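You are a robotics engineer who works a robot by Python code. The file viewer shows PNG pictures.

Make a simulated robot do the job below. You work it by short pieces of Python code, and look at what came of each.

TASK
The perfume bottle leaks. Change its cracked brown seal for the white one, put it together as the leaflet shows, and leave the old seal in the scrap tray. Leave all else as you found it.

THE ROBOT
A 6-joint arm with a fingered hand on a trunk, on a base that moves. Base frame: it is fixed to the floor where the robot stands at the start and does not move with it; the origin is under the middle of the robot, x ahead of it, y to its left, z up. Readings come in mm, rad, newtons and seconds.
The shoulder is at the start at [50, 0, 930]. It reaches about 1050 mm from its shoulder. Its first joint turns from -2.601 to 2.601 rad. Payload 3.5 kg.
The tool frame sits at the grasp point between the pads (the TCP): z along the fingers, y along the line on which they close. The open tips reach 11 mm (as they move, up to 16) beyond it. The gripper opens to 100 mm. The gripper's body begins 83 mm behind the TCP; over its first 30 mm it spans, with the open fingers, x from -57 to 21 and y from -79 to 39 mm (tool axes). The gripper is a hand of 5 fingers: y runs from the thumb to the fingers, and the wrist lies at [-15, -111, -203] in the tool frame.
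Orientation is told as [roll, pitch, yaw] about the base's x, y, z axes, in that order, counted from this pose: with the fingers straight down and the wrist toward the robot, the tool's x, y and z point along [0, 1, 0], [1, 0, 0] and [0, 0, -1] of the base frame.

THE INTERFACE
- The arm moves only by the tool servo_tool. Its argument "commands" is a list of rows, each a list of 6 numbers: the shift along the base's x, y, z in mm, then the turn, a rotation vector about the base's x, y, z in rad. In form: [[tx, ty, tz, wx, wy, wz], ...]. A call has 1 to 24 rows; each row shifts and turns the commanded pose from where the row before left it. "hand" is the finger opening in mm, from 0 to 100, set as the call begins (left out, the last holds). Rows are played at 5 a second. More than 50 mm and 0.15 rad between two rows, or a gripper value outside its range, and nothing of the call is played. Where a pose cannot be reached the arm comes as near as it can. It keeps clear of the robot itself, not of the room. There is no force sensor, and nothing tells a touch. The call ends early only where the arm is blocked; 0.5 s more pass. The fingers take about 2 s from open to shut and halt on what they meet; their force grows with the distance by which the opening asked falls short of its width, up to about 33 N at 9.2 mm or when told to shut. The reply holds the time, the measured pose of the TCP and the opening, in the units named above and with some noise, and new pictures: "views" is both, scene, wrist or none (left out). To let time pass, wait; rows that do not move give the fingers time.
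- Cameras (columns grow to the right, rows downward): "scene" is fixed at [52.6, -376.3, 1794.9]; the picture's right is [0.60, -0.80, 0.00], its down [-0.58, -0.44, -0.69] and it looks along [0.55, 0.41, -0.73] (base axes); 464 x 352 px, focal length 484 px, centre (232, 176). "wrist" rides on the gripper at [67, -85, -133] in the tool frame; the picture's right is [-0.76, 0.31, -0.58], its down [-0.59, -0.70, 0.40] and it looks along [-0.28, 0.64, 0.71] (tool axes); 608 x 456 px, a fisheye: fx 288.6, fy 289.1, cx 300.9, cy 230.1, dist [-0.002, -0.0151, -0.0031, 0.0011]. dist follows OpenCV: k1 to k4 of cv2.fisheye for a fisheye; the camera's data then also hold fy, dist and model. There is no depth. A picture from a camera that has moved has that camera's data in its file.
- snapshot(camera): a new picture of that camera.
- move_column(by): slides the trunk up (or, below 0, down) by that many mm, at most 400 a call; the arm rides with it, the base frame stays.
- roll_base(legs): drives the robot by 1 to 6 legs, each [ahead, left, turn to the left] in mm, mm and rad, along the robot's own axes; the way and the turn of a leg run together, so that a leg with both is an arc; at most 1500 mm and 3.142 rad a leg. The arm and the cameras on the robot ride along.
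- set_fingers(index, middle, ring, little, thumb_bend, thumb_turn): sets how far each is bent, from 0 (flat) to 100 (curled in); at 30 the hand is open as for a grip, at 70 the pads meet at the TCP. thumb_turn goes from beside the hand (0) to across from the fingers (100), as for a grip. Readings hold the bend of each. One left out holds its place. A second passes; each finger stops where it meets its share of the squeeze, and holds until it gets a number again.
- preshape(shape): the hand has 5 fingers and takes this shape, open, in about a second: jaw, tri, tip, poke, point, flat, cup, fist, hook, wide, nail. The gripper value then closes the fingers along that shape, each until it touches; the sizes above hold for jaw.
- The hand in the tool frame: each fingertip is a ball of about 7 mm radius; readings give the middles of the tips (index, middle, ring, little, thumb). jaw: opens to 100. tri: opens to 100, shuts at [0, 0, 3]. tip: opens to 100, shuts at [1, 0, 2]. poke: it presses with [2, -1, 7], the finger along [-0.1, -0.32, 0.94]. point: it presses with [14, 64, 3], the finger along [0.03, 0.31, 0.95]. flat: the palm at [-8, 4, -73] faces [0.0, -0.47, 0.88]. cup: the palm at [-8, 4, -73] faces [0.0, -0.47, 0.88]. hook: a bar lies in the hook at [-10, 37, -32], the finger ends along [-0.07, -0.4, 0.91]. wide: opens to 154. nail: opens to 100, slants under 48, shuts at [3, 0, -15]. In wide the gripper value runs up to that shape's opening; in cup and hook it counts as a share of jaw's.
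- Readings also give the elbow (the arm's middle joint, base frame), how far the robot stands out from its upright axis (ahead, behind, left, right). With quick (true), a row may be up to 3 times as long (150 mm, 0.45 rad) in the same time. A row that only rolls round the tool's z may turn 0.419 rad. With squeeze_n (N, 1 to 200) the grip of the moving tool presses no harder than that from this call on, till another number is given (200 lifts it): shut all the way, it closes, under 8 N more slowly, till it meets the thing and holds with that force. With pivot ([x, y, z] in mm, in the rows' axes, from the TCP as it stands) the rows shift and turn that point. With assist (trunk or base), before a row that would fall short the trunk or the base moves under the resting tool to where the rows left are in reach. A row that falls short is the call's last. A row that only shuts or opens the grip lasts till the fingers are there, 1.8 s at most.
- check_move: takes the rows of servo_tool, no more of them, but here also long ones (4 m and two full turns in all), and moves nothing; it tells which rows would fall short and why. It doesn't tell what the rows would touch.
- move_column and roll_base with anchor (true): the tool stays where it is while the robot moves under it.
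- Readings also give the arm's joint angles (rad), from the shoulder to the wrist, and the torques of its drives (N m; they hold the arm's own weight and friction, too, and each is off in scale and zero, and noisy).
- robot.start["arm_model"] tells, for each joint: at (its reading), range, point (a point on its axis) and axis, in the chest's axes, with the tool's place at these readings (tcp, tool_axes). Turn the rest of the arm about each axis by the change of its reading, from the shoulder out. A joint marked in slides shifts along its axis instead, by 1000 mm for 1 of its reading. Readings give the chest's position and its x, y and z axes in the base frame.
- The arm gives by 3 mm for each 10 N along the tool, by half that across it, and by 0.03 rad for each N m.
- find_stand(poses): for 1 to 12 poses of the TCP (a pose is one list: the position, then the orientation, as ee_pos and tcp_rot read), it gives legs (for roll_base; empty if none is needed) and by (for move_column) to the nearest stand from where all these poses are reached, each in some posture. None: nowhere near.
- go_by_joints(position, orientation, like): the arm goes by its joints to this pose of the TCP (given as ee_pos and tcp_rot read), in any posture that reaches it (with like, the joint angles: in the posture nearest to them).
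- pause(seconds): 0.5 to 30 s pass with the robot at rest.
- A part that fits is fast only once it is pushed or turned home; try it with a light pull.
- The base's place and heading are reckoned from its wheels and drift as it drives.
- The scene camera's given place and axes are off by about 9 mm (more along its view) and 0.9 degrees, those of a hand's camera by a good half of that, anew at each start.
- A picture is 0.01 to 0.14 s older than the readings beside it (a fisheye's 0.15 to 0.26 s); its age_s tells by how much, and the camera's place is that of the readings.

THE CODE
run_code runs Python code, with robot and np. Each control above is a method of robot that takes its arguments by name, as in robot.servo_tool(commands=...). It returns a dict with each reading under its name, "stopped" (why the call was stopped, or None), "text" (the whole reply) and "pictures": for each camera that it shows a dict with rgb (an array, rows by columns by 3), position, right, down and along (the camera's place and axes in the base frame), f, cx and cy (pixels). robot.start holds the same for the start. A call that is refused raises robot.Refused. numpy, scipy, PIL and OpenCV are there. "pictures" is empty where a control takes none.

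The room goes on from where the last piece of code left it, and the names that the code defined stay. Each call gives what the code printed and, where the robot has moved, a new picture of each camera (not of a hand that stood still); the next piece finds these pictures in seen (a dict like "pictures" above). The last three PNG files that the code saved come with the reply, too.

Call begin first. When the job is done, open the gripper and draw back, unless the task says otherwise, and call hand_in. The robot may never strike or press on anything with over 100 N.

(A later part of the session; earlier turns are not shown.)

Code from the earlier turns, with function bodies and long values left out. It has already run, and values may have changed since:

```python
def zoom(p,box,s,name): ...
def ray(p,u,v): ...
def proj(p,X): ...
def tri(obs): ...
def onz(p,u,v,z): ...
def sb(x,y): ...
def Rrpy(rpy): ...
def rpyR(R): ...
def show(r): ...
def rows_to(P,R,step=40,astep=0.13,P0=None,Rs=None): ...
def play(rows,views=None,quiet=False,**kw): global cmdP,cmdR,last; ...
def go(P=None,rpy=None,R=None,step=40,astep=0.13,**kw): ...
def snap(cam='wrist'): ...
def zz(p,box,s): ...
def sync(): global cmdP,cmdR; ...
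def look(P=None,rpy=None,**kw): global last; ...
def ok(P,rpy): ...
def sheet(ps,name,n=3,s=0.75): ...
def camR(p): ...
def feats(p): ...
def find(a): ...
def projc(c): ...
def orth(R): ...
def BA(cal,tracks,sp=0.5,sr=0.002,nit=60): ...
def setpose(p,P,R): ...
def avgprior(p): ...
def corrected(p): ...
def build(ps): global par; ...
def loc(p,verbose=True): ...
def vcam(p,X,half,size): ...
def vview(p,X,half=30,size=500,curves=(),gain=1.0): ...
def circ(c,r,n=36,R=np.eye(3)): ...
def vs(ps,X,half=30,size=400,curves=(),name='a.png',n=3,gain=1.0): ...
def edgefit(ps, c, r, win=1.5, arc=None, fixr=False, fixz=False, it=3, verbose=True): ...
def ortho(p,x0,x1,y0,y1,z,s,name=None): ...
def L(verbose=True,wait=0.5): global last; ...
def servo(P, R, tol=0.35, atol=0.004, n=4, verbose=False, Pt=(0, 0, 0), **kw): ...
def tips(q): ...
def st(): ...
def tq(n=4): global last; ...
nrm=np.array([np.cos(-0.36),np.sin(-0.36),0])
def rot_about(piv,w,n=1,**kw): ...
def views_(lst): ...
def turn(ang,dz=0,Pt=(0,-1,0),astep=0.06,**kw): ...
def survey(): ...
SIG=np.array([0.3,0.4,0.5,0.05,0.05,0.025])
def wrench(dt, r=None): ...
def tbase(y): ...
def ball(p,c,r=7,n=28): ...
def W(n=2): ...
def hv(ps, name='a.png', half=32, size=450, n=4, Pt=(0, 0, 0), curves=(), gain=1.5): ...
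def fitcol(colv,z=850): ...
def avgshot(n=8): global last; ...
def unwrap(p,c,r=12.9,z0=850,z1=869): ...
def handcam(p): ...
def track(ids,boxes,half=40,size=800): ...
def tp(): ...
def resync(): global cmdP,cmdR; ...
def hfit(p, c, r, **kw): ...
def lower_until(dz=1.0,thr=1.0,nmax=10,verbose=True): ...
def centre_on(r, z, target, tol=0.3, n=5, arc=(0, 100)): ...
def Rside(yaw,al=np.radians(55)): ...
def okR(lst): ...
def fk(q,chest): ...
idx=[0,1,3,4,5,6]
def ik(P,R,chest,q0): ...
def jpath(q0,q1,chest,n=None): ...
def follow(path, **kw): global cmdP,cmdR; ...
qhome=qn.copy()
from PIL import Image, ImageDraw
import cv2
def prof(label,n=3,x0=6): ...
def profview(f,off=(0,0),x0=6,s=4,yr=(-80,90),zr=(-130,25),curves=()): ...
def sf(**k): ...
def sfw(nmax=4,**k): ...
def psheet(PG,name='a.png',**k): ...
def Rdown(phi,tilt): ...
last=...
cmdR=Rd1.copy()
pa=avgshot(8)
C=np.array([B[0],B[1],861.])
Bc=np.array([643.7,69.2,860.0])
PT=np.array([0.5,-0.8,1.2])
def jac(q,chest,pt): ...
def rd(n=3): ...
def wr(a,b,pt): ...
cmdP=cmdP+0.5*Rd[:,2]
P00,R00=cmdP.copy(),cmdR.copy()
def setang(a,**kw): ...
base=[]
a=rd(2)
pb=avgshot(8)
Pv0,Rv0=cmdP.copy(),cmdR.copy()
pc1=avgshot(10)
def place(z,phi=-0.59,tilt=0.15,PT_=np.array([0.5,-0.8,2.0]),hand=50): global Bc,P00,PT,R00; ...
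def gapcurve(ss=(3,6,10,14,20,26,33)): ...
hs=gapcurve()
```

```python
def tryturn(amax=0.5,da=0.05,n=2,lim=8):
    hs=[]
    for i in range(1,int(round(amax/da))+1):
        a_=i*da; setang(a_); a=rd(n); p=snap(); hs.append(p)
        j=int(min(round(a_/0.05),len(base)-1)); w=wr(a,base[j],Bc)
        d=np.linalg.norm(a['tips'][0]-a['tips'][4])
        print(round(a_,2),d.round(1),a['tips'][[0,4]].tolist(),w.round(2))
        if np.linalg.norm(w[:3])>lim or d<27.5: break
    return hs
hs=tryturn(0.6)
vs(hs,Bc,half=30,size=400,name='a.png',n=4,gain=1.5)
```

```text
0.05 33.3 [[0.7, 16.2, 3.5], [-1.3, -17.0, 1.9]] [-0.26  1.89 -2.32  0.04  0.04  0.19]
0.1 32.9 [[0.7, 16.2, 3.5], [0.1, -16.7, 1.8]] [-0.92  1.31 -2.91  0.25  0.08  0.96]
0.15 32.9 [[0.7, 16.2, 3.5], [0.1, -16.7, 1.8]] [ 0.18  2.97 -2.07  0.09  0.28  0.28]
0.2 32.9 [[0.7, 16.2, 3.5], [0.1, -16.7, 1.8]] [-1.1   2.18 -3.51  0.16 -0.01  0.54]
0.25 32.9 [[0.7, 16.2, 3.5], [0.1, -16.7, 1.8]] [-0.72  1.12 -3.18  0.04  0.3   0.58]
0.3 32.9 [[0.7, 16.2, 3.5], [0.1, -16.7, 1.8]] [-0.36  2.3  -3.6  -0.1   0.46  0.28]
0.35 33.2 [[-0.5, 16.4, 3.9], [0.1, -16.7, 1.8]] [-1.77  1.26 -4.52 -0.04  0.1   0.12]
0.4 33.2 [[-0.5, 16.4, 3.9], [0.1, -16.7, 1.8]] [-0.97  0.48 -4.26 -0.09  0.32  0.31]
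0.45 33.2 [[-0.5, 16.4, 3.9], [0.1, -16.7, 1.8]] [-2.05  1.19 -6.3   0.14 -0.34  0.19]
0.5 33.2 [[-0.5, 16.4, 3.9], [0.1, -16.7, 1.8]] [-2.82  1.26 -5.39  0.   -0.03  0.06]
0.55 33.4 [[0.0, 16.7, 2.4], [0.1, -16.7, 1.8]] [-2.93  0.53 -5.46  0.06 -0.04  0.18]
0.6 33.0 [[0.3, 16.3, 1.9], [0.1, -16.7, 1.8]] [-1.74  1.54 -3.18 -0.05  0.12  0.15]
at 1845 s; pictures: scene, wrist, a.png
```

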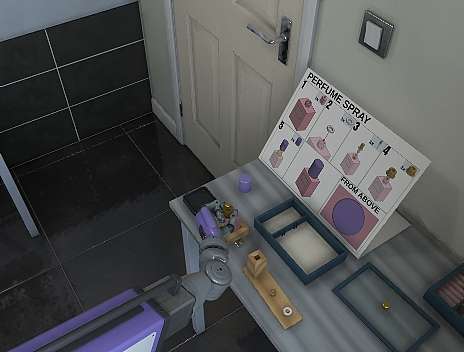

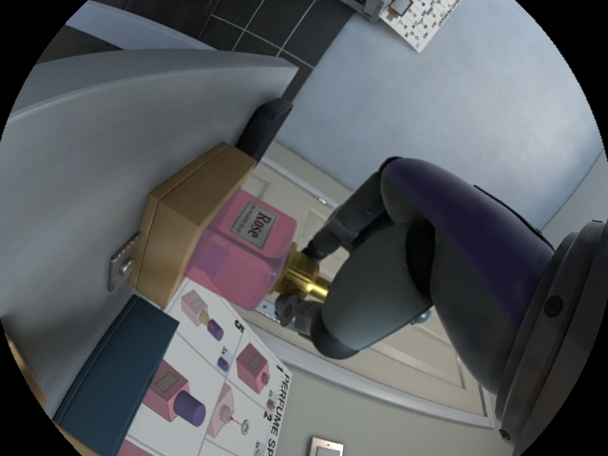

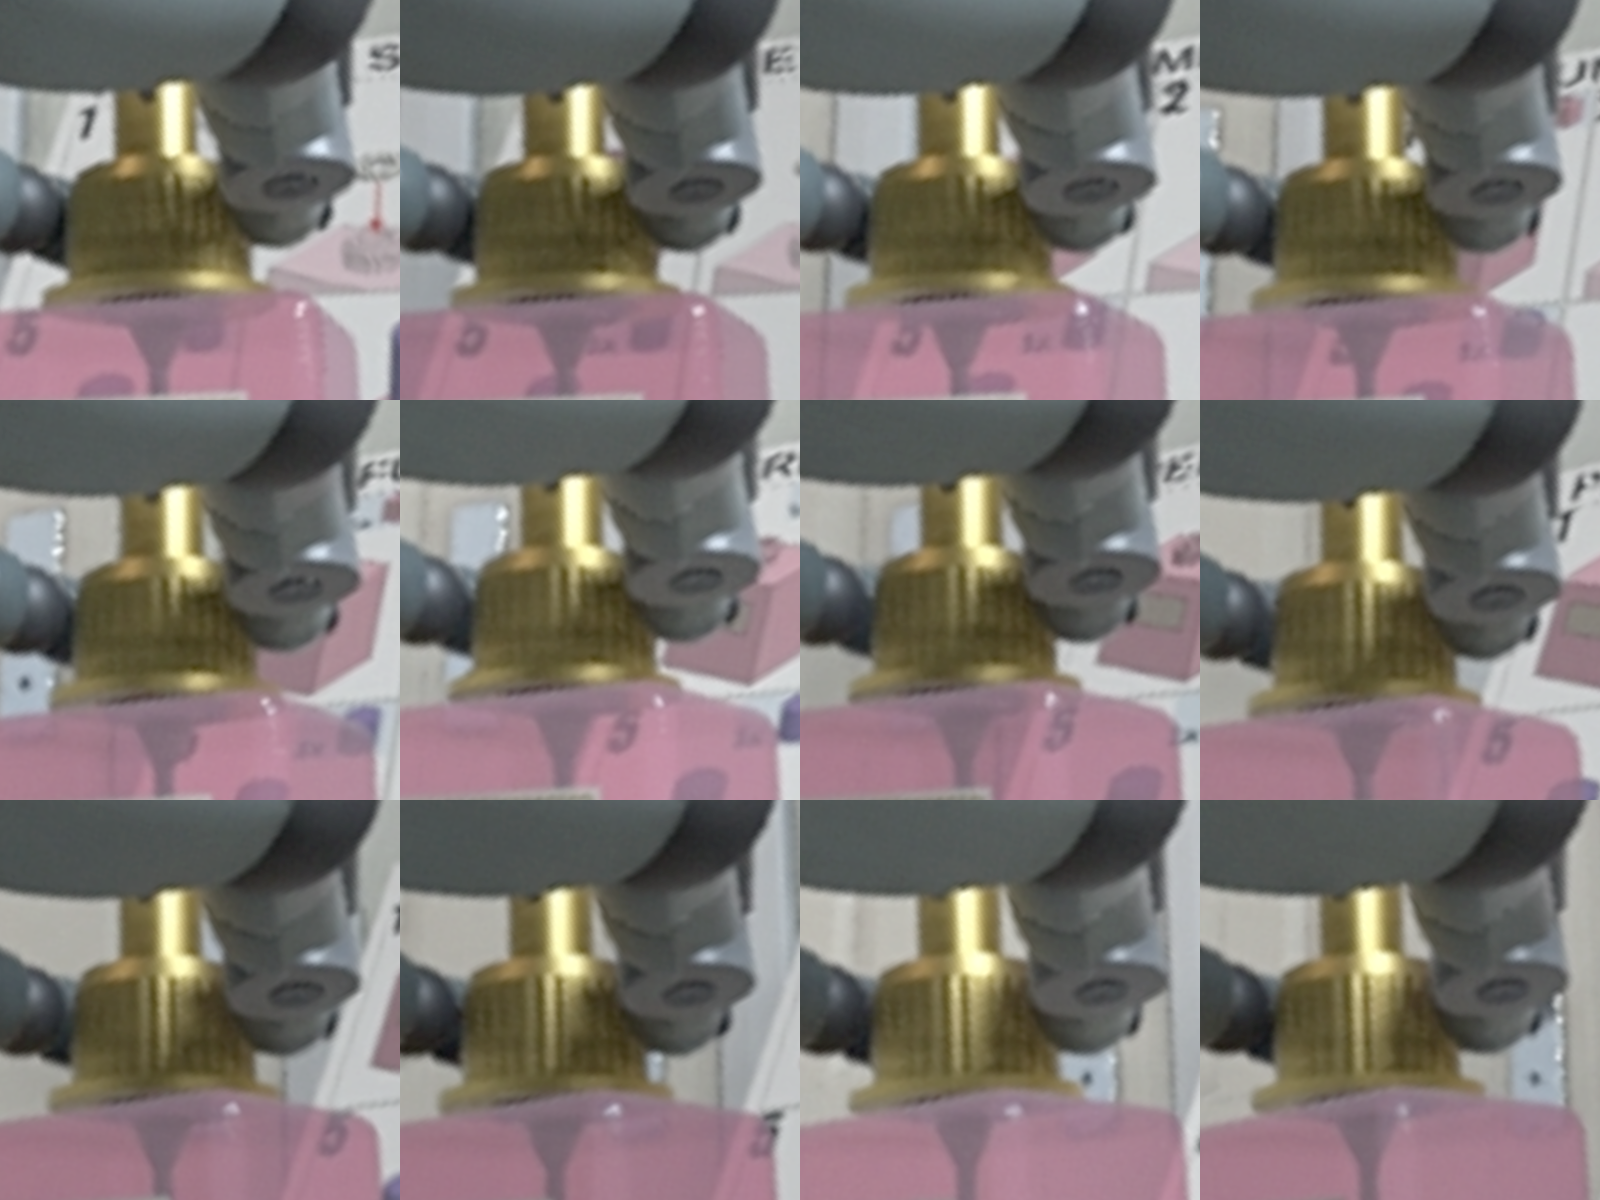

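```python
setang(0.65); setang(0.7); a=rd(4); print(a['tips'][[0,4]].tolist(),wr(a,base[14],Bc).round(2))
play([[0]*6]*4,quiet=True,hand=0,squeeze_n=12)
play([[0]*6]*4,quiet=True,hand=26,squeeze_n=5)
play([[0]*6]*6,quiet=True,hand=60)
go(cmdP+[0,0,40],R=cmdR,quiet=True,step=15)
go(Pv0+[0,0,18],R=Rv0,quiet=True,astep=0.08)
go(cmdP+[85,-8,0],R=cmdR,quiet=True,step=25)
pc2=avgshot(10)
vs([pc1,pc2],C+[0,0,1],half=24,size=800,curves=(),name='a.png',n=2,gain=1.5)
```

```text
[[1.7, 14.2, 2.5], [0.1, -16.2, 2.4]] [-5.1  -1.95 -6.2  -0.02 -0.05 -0.05]
noise 1.2301850962736258
loc n 434 d [ 1.81 -0.62 -1.69] TCP [730.32  61.28 938.9 ] rpy(mrad) [-1417.4     3.    981.3] sd [0.14 0.18 0.29]
at 1863 s; pictures: scene, wrist, a.png
```

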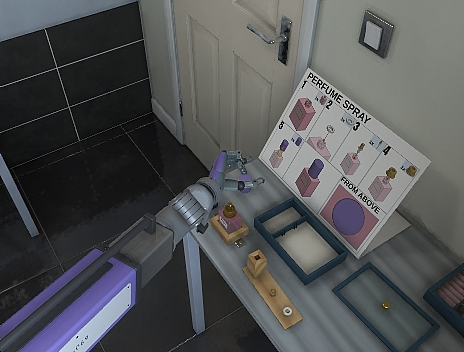

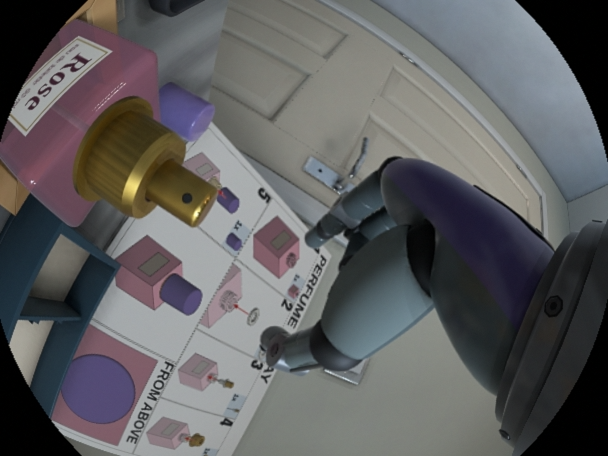

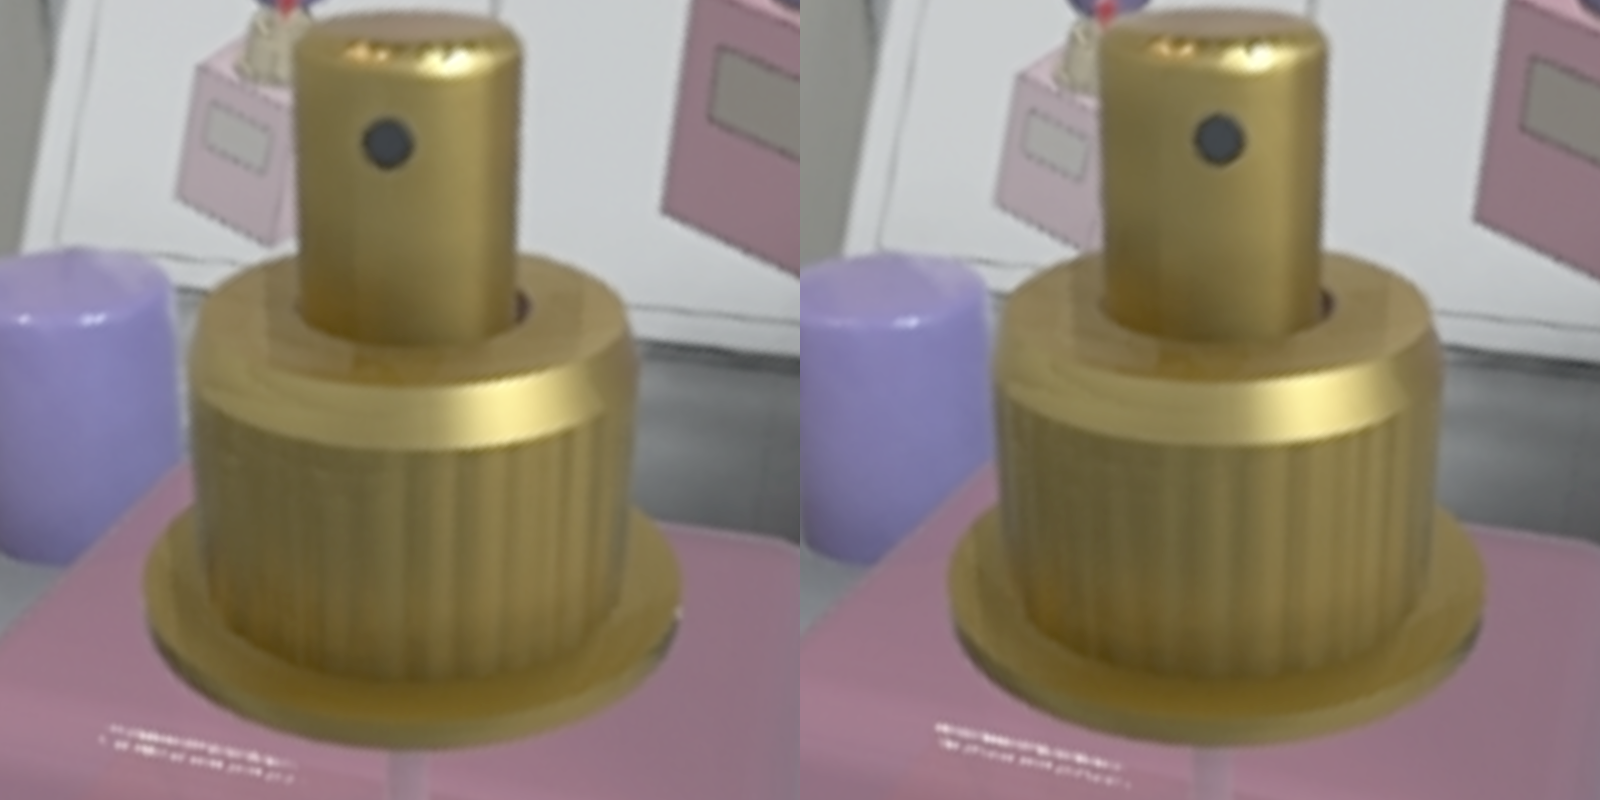

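```python
print(pc1['position'],pc2['position'])
def cylmap(p,c,r,zs,th):
    T,Zz=np.meshgrid(th,zs)
    X=np.stack([c[0]+r*np.cos(T),c[1]+r*np.sin(T),Zz],-1).reshape(-1,3)
    uv=np.array([proj(p,x) for x in X]).reshape(len(zs),len(th),2).astype(np.float32)
    im=p['flt'] if 'flt' in p else p['rgb'].astype(np.float32)
    return cv2.remap(im.astype(np.float32),uv[...,0],uv[...,1],cv2.INTER_CUBIC)
def planemap(p,o,ex,ey,us,vs_):
    U,V=np.meshgrid(us,vs_)
    X=(o+U[...,None]*ex+V[...,None]*ey).reshape(-1,3)
    uv=np.array([proj(p,x) for x in X]).reshape(len(vs_),len(us),2).astype(np.float32)
    im=p['flt'] if 'flt' in p else p['rgb'].astype(np.float32)
    return cv2.remap(im.astype(np.float32),uv[...,0],uv[...,1],cv2.INTER_CUBIC)
tang=np.array([-nrm[1],nrm[0],0])
ims=[planemap(p,np.array([643.7,69.2,0])-19*nrm,-tang,np.array([0,0,1.]),np.arange(-32,32,0.2),np.arange(852,812,-0.2)) for p in (pc1,pc2)]
g=[i.mean(2) for i in ims]
print('label shift mm',np.array(cv2.phaseCorrelate(g[0][70:,70:250].astype(np.float64),g[1][70:,70:250].astype(np.float64))[0])*0.2)
for p in (pc1,pc2):
    print(edgefit([p],np.array([643.7,69.2,851.]),16.9,fixr=False,verbose=False))
th=np.radians(np.arange(120,240,0.25))
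cm=[cylmap(p,[643.7,69.2],13.1,np.arange(872,846,-0.2),th) for p in (pc1,pc2)]
top=np.hstack([cv2.resize(i,None,fx=2,fy=2) for i in ims]); bot=np.vstack([cv2.resize(i,(top.shape[1],260)) for i in cm])
Image.fromarray(np.clip(np.vstack([top,bot])*1.5,0,255).astype(np.uint8)).save('a.png')
```

```text
[564.85  69.97 896.57] [565.93  68.82 895.64]
label shift mm [ 0.16 -0.19]
[564.85  69.97 896.57   0.  ]
[565.93  68.82 895.64  -0.  ]
at 1863 s; pictures: a.png
```

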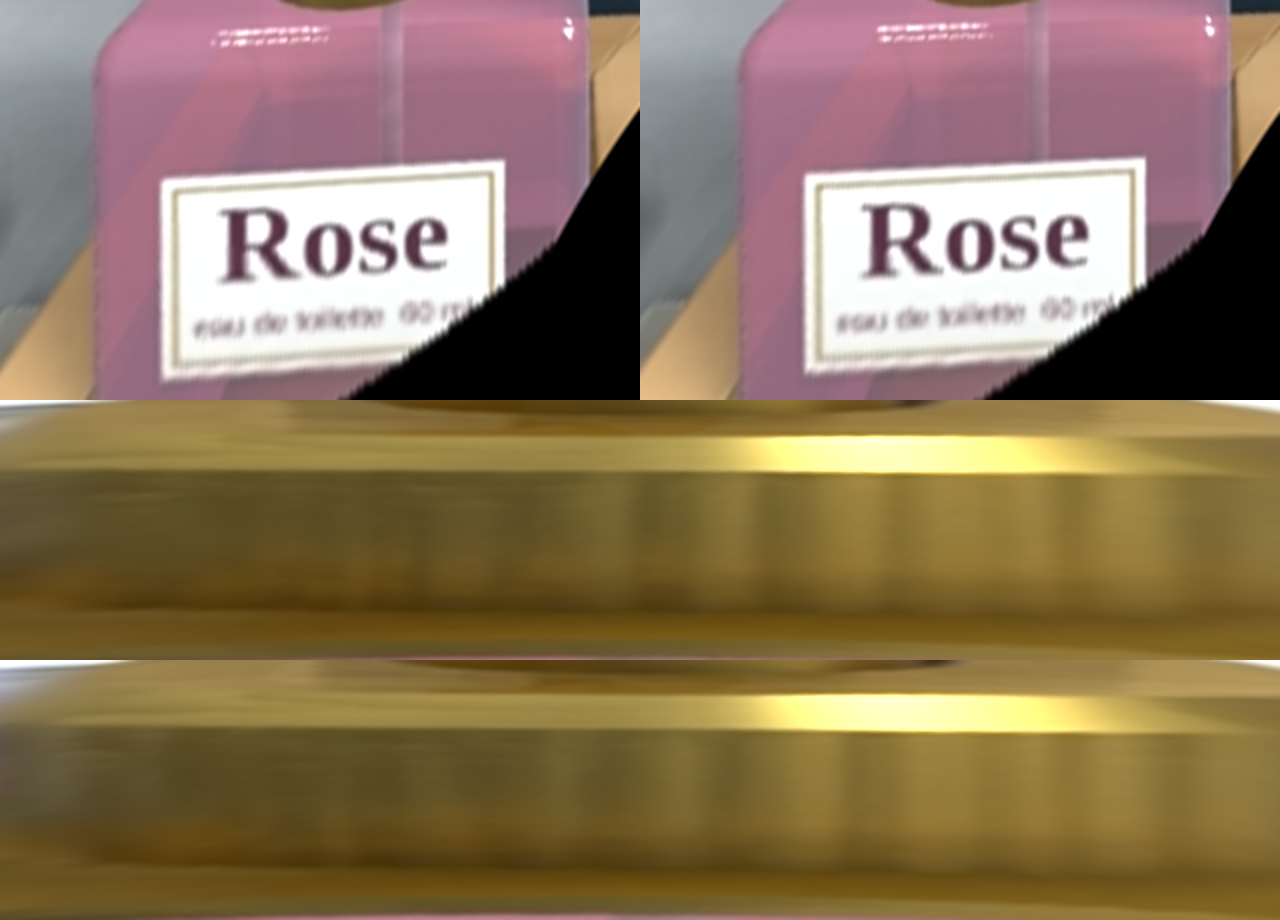

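```python
go(np.array([660,65,1000.]),R=Rdown(-0.3,0.15),quiet=True)
go(np.array([650,69,1081.]),R=Rdown(-0.1,0.15),quiet=True)
def to_vertical(yaw=-0.6,z=1060.):
    global last,cmdP,cmdR
    P=np.array([643.7,69.2,z]); R=Rrpy([0,0,yaw])
    q,e=ik(P,R,np.array(last['chest position']),qhome); print(q.round(2),e)
    last=robot.go_by_joints(position=P.tolist(),orientation=[0,0,yaw],like=q.tolist())
    cmdP=P.copy(); cmdR=R.copy()
    print(last['stopped'],last['ee_pos'],last['tcp_rot'],last['joint angles'],last['chest position'])
to_vertical(-1.2)
last=robot.preshape(shape='tri')
go(np.array([643.7,69.2,930.]),rpy=[0,0,-1.2],quiet=True,hand=50)
q=L()
import dis
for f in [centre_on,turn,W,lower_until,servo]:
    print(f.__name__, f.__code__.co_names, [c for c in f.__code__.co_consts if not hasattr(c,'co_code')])
```

```text
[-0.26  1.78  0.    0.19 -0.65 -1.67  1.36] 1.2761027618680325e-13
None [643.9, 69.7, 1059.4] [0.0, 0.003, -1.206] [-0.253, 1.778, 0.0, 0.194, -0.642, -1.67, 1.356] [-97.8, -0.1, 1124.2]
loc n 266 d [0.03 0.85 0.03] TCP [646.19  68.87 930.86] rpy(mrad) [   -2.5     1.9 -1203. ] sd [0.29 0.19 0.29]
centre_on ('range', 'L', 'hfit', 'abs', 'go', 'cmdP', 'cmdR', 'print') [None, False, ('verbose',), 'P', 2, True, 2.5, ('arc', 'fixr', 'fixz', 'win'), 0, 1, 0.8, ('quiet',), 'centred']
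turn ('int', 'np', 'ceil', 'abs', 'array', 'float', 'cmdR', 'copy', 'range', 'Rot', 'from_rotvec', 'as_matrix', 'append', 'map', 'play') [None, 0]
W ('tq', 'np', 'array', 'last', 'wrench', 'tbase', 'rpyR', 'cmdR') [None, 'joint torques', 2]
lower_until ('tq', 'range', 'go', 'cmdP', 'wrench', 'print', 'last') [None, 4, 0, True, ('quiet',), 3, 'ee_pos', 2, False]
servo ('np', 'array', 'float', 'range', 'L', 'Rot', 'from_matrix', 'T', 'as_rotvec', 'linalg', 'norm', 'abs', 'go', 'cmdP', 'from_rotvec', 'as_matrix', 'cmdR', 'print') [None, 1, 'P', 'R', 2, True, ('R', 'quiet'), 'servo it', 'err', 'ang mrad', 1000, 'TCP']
at 1872 s; pictures: scene, wrist
```

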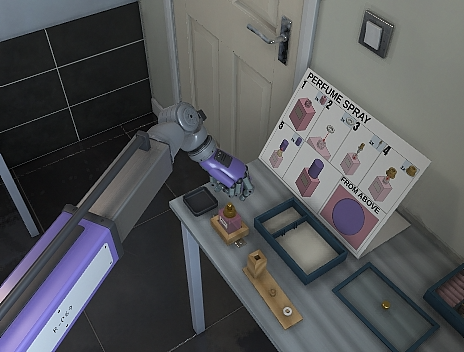

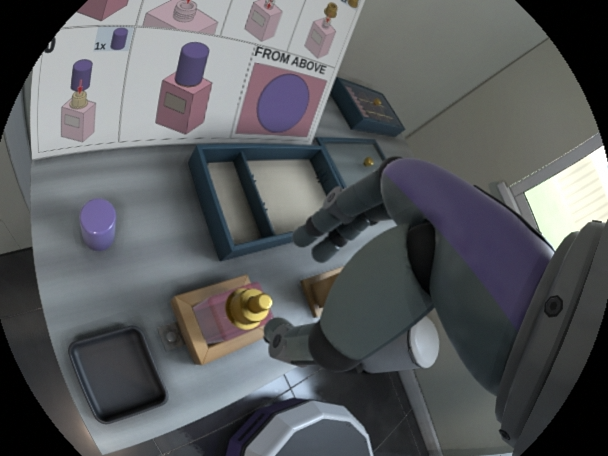

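```python
resync()
def vplace(yaw,z=864.,xy=(643.7,69.2),Pt=(0.5,-1,0),hand=46,tol=0.35):
    R=Rrpy([0,0,yaw]); P=np.array([xy[0],xy[1],z])
    go(P-R@np.array(Pt)+[0,0,max(0,min(12,cmdP[2]-z))],R=R,quiet=True,hand=hand,step=20)
    go(P-R@np.array(Pt),R=R,quiet=True,step=6)
    return servo(P,R,tol=tol,Pt=Pt)
vplace(-1.0)
q=L()
print(W(3))
play([[0]*6]*8,quiet=True,hand=0,squeeze_n=10)
print(last['fingertips'],W(3))
hs=[snap()]
for i in range(8):
    turn(0.12,dz=0.04,Pt=(0.5,-1,0),quiet=True); w=W(2); hs.append(snap())
    print(round(rpyR(cmdR)[2],2),np.round(w,2),np.array(last['fingertips'])[[0,1,4],:2].tolist())
vs(hs[1:],np.array([643.7,69.2,866]),half=30,size=400,name='a.png',n=4,gain=1.5)
```

```text
servo it 4 err [ 0.8  -0.03 -0.33] ang mrad [-4.12  5.26 -1.45] TCP [643.02  68.12 864.33]
loc n 237 d [-0.44  0.23 -0.25] TCP [642.9   68.01 864.3 ] rpy(mrad) [   6.9    0.6 -998. ] sd [0.28 0.16 0.31]
Traceback (most recent call last):
  File "code127", line 9, in <module>
    print(W(3))
          ~^^^
  File "code41", line 6, in W
    t=tq(n) if n else np.array(last['joint torques']); return wrench(t-tbase(rpyR(cmdR)[2]))
                                                              ~~~~~~^^^^^^^^^^^^^^^^^^^^^^^^
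  File "code39", line 18, in wrench
    J=jac(r or last); dt=np.array(dt)[[0,1,3,4,5,6]]
TypeError: jac() missing 2 required positional arguments: 'chest' and 'pt'
at 1881 s; pictures: scene, wrist
```

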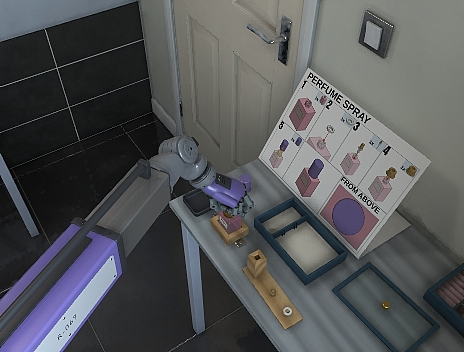

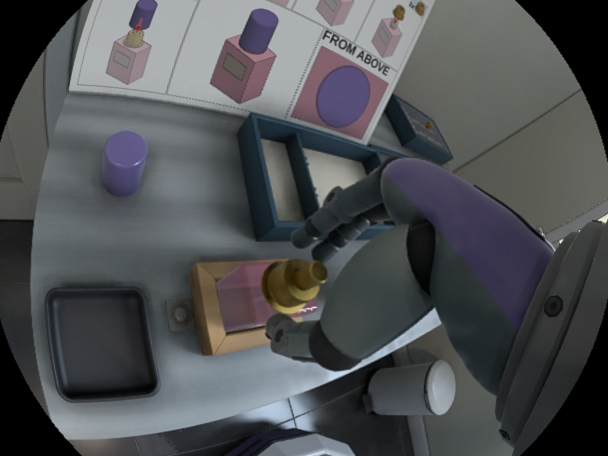

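```python
mine=set('r fp ps sc cpos al rt dn am fk lo hi idx ik chest qn x y z R P a d e q jpath follow qhome q1 P1 R1 v path prof PF f Xa Xb off sf ims w h S PG rng cz ch tilt phi sols Rd Pp qd p cp pa C cur Bc PT Pg tw jac rd wr P00 R00 angs base b b0 hs s recs pb place tang g th cm top bot n i k nm t'.split())
import types
def gnames(co):
    out={i.argval for i in dis.get_instructions(co) if i.opname=='LOAD_GLOBAL'}
    for c in co.co_consts:
        if hasattr(c,'co_code'): out|=gnames(c)
    return out
for nme,fn in list(globals().items()):
    if isinstance(fn,types.FunctionType) and fn.__code__.co_filename.startswith('code'):
        num=int(fn.__code__.co_filename[4:])
        if num<107:
            c=gnames(fn.__code__)&mine
            if c: print(nme,num,c)
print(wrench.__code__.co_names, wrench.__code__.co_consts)
dis.dis(wrench)
```

```text
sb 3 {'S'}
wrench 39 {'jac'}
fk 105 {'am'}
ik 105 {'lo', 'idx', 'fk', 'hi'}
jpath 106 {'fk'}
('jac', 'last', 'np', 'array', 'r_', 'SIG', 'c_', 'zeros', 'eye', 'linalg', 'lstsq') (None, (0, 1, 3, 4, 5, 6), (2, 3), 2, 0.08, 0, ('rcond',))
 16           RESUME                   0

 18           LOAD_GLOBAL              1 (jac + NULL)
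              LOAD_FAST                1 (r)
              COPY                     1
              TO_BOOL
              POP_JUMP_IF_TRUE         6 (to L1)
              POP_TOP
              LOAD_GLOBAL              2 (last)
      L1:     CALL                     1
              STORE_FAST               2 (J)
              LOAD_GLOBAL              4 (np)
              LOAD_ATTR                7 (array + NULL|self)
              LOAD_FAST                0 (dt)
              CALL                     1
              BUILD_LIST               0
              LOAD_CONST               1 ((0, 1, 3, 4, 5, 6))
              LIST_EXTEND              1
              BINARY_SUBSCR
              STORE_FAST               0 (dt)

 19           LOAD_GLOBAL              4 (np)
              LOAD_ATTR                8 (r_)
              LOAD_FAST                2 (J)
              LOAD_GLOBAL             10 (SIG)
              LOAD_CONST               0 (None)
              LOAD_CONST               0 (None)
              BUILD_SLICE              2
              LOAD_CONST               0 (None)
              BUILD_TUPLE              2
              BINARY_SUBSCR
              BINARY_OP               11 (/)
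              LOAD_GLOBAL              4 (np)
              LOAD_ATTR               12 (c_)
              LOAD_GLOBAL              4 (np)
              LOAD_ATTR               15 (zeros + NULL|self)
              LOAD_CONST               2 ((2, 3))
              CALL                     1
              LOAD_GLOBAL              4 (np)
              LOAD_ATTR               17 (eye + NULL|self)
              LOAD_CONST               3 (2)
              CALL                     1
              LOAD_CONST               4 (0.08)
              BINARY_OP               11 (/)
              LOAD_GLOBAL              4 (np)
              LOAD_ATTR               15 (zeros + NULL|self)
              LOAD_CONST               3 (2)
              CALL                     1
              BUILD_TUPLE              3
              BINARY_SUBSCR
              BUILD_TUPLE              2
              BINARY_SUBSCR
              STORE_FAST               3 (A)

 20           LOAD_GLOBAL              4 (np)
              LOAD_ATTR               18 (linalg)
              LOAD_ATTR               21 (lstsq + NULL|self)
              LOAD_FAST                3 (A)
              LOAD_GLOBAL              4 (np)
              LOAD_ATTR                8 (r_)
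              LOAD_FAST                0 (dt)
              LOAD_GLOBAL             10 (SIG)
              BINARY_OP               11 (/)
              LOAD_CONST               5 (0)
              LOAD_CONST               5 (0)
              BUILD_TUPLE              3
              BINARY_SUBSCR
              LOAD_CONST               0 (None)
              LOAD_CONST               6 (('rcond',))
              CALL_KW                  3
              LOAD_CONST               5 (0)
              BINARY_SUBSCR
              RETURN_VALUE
at 1881 s; pictures: none, as the robot has not moved
```

```python
jac2=jac
def jac(r):
    q=np.array(r['joint angles']); ch=np.array(r['chest position'])
    return jac2(q,ch,fk(q,ch)[0])[:,idx].T
def wr(a,b,pt):
    J=jac2(a['q'],a['ch'],pt)[:,idx]
    return np.linalg.solve(J.T,(a['t']-b['t'])[idx])
print(SIG, W(3).round(2))
play([[0]*6]*8,quiet=True,hand=0,squeeze_n=10)
print(last['fingertips'],W(3).round(2))
hs=[snap()]
for i in range(8):
    turn(0.12,dz=0.04,Pt=(0.5,-1,0),quiet=True); w=W(2); hs.append(snap())
    print(round(rpyR(cmdR)[2],2),np.round(w,2),np.array(last['fingertips'])[[0,1,4],:2].tolist())
vs(hs[1:],np.array([643.7,69.2,866]),half=30,size=400,name='a.png',n=4,gain=1.5)
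```

```text
[0.3  0.4  0.5  0.05 0.05 0.03] [ 0.11 -0.08  0.21  0.    0.   -0.02]
[[9.2, 17.6, 2.7], [-8.0, 14.5, 3.6], [-23.2, -19.2, -55.1], [-32.0, -16.8, -62.0], [0.2, -18.9, 1.8]] [ 0.14 -0.59  0.23  0.02  0.01  0.01]
-0.88 [ 0.92 -0.51 -0.08  0.02  0.03  0.07] [[9.5, 17.4], [-9.7, 13.6], [0.7, -19.1]]
-0.76 [ 1.19  1.06 -1.42 -0.02  0.02  0.13] [[9.3, 17.2], [-9.4, 14.1], [-1.4, -17.7]]
-0.64 [ 1.41  0.09 -2.21 -0.01  0.    0.07] [[8.1, 17.0], [-8.8, 13.1], [-0.3, -18.4]]
-0.52 [ 1.39  0.76 -2.26  0.    0.02  0.17] [[8.1, 17.0], [-8.9, 14.4], [0.5, -17.5]]
-0.4 [ 0.99 -1.35  0.05  0.01  0.    0.12] [[8.8, 17.1], [-9.2, 15.0], [-0.1, -18.2]]
-0.28 [ 1.45  1.54 -2.14 -0.01  0.01 -0.03] [[8.8, 17.1], [-8.8, 14.2], [-0.6, -18.3]]
-0.16 [ 1.37  1.14 -2.09 -0.04  0.01  0.04] [[8.3, 17.2], [-9.2, 13.2], [0.6, -18.4]]
-0.04 [ 1.65  1.24 -2.16 -0.05  0.03  0.04] [[8.3, 17.2], [-9.2, 13.2], [1.1, -19.4]]
at 1903 s; pictures: scene, wrist, a.png
```

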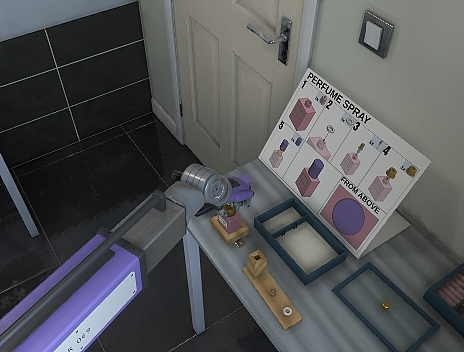

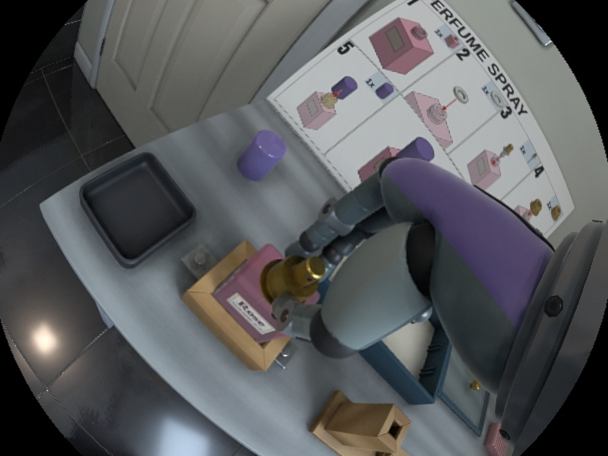

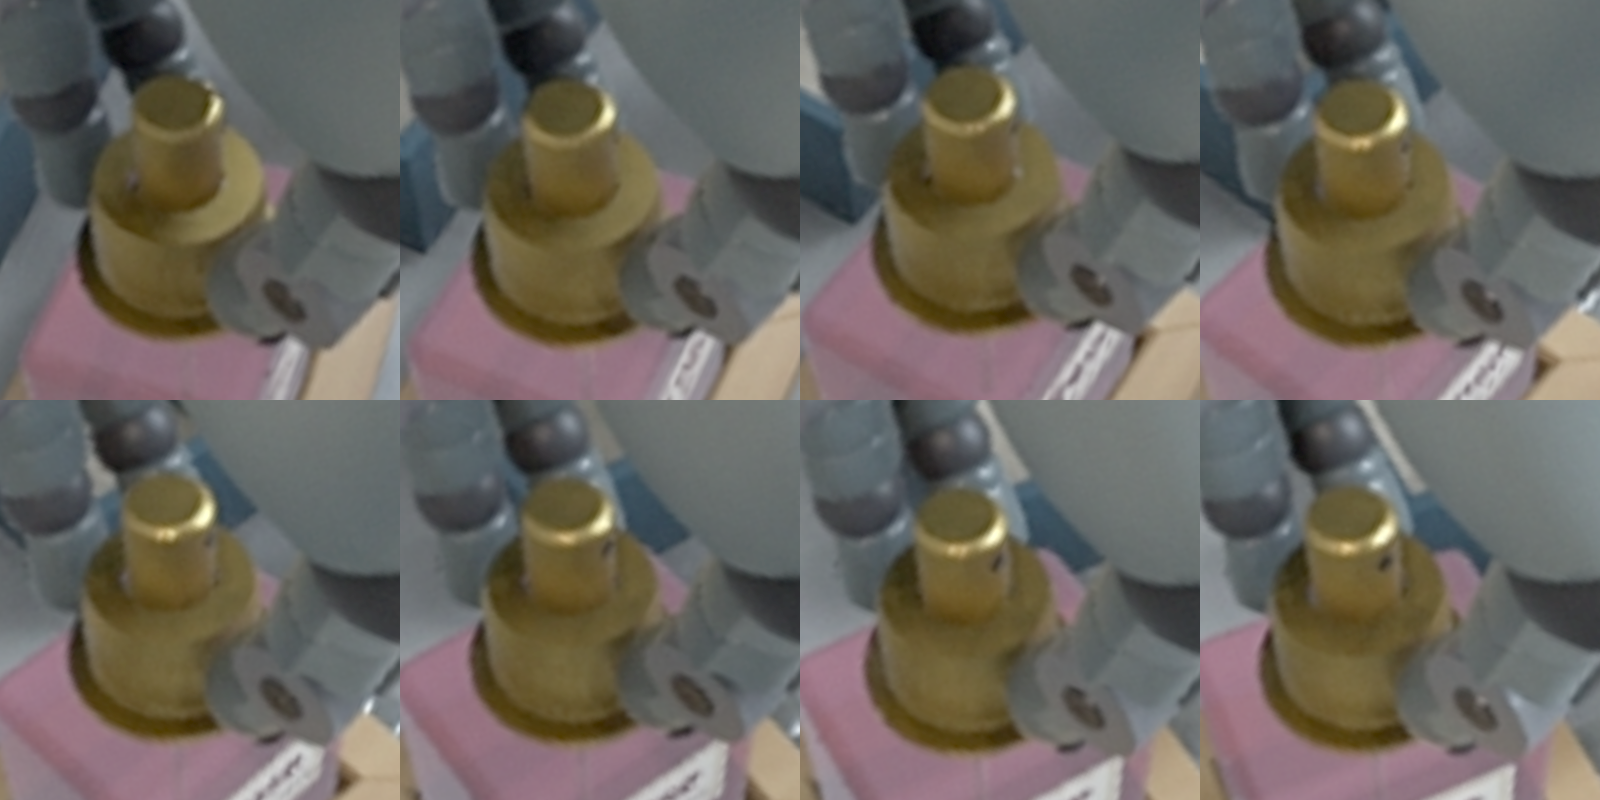

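```python
hs=[]
for i in range(8):
    turn(0.21,dz=0.15,Pt=(0.5,-1,0),quiet=True); w=W(2); q=L(verbose=False); hs.append(q)
    print(round(rpyR(cmdR)[2],2),np.round(w,2),np.array(last['fingertips'])[[0,1,4],:2].tolist(),(q['P']+q['R']@np.array([.5,-1,0])).round(1))
    if np.linalg.norm(w[:3])>7: break
vs(hs,np.array([643.7,69.2,866]),half=30,size=400,name='a.png',n=4,gain=1.5)
```

```text
0.17 [ 1.68 -0.34 -1.98  0.   -0.01  0.11] [[7.5, 16.0], [-8.7, 15.4], [-0.5, -19.0]] [643.1  68.1 862.9]
0.38 [-1.07  2.12 -1.69  0.    0.02  0.1 ] [[9.1, 17.0], [-7.3, 13.6], [-1.3, -17.8]] [643.5  67.3 863.7]
0.59 [-0.57  2.32 -2.71 -0.03 -0.03  0.11] [[9.4, 17.0], [-9.8, 13.0], [1.2, -17.6]] [643.2  67.7 864.2]
0.8 [-1.12  2.02 -1.56 -0.04 -0.03  0.02] [[9.4, 17.0], [-9.4, 13.1], [-1.0, -18.4]] [643.6  68.7 864.3]
1.01 [-0.91  1.24 -2.65 -0.01  0.    0.14] [[7.7, 17.2], [-9.7, 13.2], [-0.5, -18.2]] [644.5  68.7 864. ]
1.22 [-4.42  0.05 -2.   -0.02  0.02  0.03] [[8.7, 16.2], [-9.3, 7.2], [-2.4, -15.3]] [646.   68.3 863.5]
1.43 [-7.73 -0.48 -3.17  0.   -0.03 -0.  ] [[6.8, 17.3], [-9.3, 7.2], [0.1, -15.9]] [646.3  68.7 864.4]
at 1922 s; pictures: scene, wrist, a.png
```

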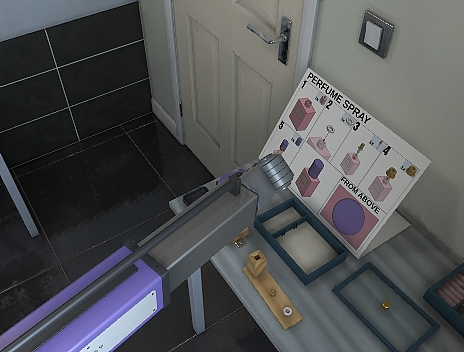

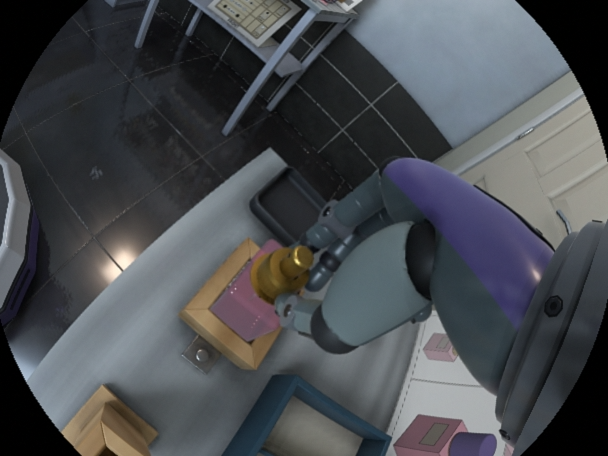

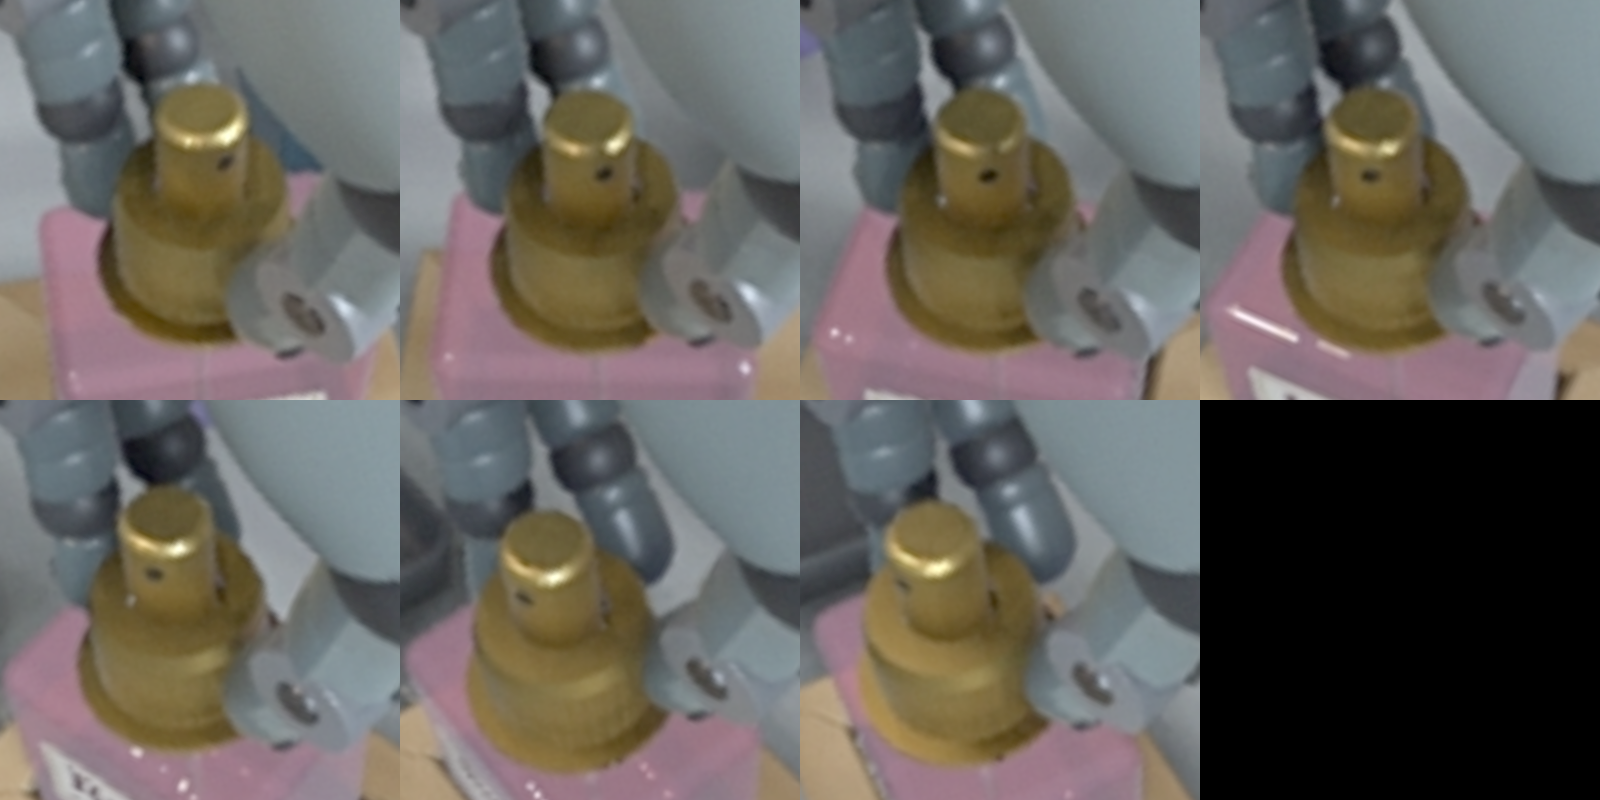

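```python
play([[0]*6]*5,quiet=True,hand=24,squeeze_n=4)
play([[0]*6]*6,quiet=True,hand=50)
print(W(2).round(2))
go(cmdP+[0,0,50],R=cmdR,quiet=True,step=15)
go(cmdP,rpy=[0,0,0.3],quiet=True)
resync()
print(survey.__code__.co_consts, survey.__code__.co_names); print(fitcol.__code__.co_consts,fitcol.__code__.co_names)
colv=survey()
print(fitcol(colv))
vs(colv,np.array([643.7,69.2,862]),half=30,size=500,name='a.png',n=3,gain=1.5)
```

```text
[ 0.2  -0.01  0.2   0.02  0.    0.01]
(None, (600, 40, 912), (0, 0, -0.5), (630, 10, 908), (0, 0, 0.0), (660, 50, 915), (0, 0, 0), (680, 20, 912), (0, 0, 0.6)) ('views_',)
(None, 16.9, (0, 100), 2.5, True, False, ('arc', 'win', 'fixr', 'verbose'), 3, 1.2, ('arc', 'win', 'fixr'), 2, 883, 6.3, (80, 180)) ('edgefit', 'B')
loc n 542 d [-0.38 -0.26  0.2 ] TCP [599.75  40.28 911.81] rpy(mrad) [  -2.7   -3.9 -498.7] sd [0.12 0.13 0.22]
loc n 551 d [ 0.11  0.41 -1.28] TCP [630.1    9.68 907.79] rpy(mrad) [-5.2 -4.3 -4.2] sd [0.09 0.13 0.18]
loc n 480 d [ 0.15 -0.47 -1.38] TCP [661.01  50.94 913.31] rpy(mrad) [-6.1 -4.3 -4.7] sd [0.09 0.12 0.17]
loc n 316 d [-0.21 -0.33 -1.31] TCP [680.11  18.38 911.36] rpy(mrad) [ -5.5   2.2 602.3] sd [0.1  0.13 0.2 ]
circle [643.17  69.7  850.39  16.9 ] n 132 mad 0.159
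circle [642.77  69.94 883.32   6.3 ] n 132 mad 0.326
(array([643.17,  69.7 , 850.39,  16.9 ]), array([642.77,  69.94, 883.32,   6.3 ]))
at 1938 s; pictures: scene, wrist, a.png
```

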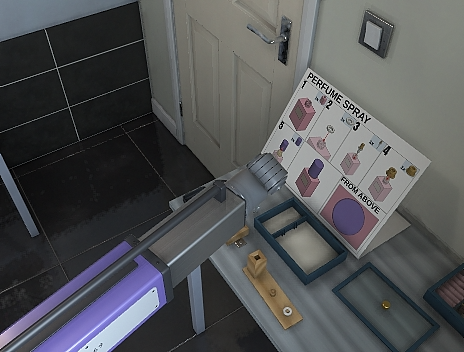

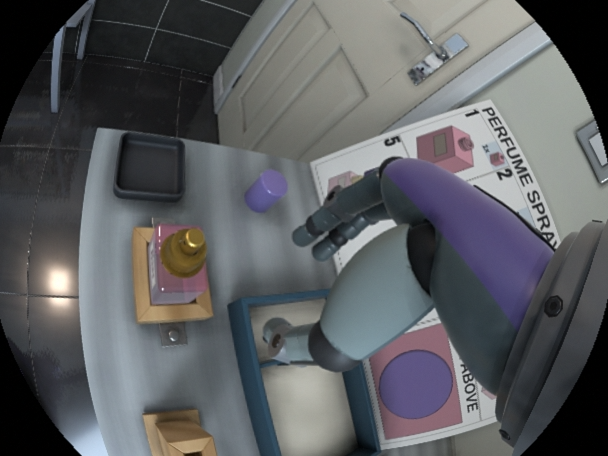

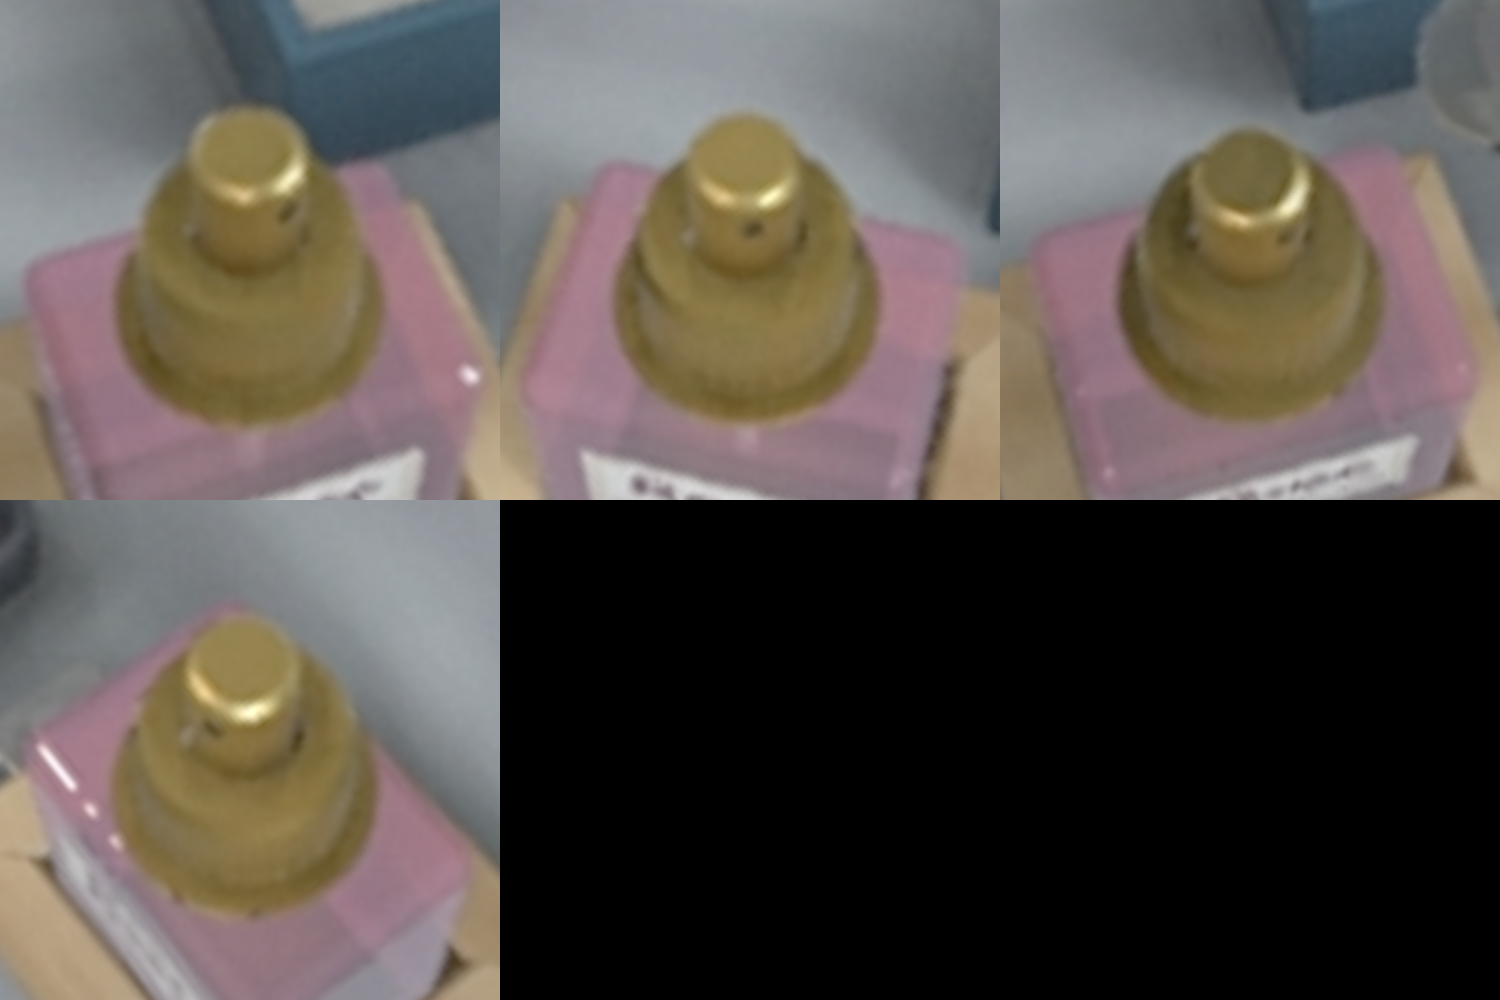

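```python
def to_side(z=1081.):
    global last,cmdP,cmdR
    P=np.array([655.,69.,z]); R=Rdown(-0.1,0.15)
    q,e=ik(P,R,np.array(last['chest position']),[0.05,1.5,0,0.02,-1.7,0.68,0.1]); assert e<1
    last=robot.go_by_joints(position=P.tolist(),orientation=rpyR(R).tolist(),like=q.tolist())
    cmdP=np.array(last['ee_pos']); cmdR=Rrpy(last['tcp_rot'])
    print(last['stopped'],last['ee_pos'],last['joint angles'])
def closeview():
    go(np.array([700,65,975.]),R=Rdown(-0.35,0.15),quiet=True,hand=60)
    go(pc1['P'],R=pc1['R'],quiet=True,step=20)
    servo(pc1['P'],pc1['R'],tol=0.5,n=2)
    return avgshot(10)
go(np.array([655,60,1060.]),rpy=[0,0,-0.3],quiet=True)
last=robot.preshape(shape='tip')
to_side()
pc3=closeview()
vs([pc2,pc3],C+[0,0,1],half=24,size=800,curves=(),name='a.png',n=2,gain=1.5)
def cmaps(lst,name='b.png',c=(643.7,69.2)):
    th=np.radians(np.arange(120,240,0.25))
    cm=[cylmap(p,c,13.1,np.arange(888,840,-0.2),th) for p in lst]
    Image.fromarray(np.clip(np.hstack([cv2.resize(i,(520,900)) for i in cm])*1.5,0,255).astype(np.uint8)).save(name)
cmaps([pc1,pc2,pc3])
```

```text
None [655.4, 69.2, 1080.0] [0.045, 1.571, 0.0, 0.014, -1.773, 0.602, 0.255]
servo it 2 err [ 0.48 -0.42 -0.65] ang mrad [ 6.28 -0.34  3.01] TCP [728.69  62.47 940.69]
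noise 1.2074435919202482
loc n 437 d [ 0.41 -1.11 -0.41] TCP [728.65  62.31 940.65] rpy(mrad) [-1421.1     5.9   977. ] sd [0.15 0.27 0.31]
at 1954 s; pictures: scene, wrist, a.png, b.png
```

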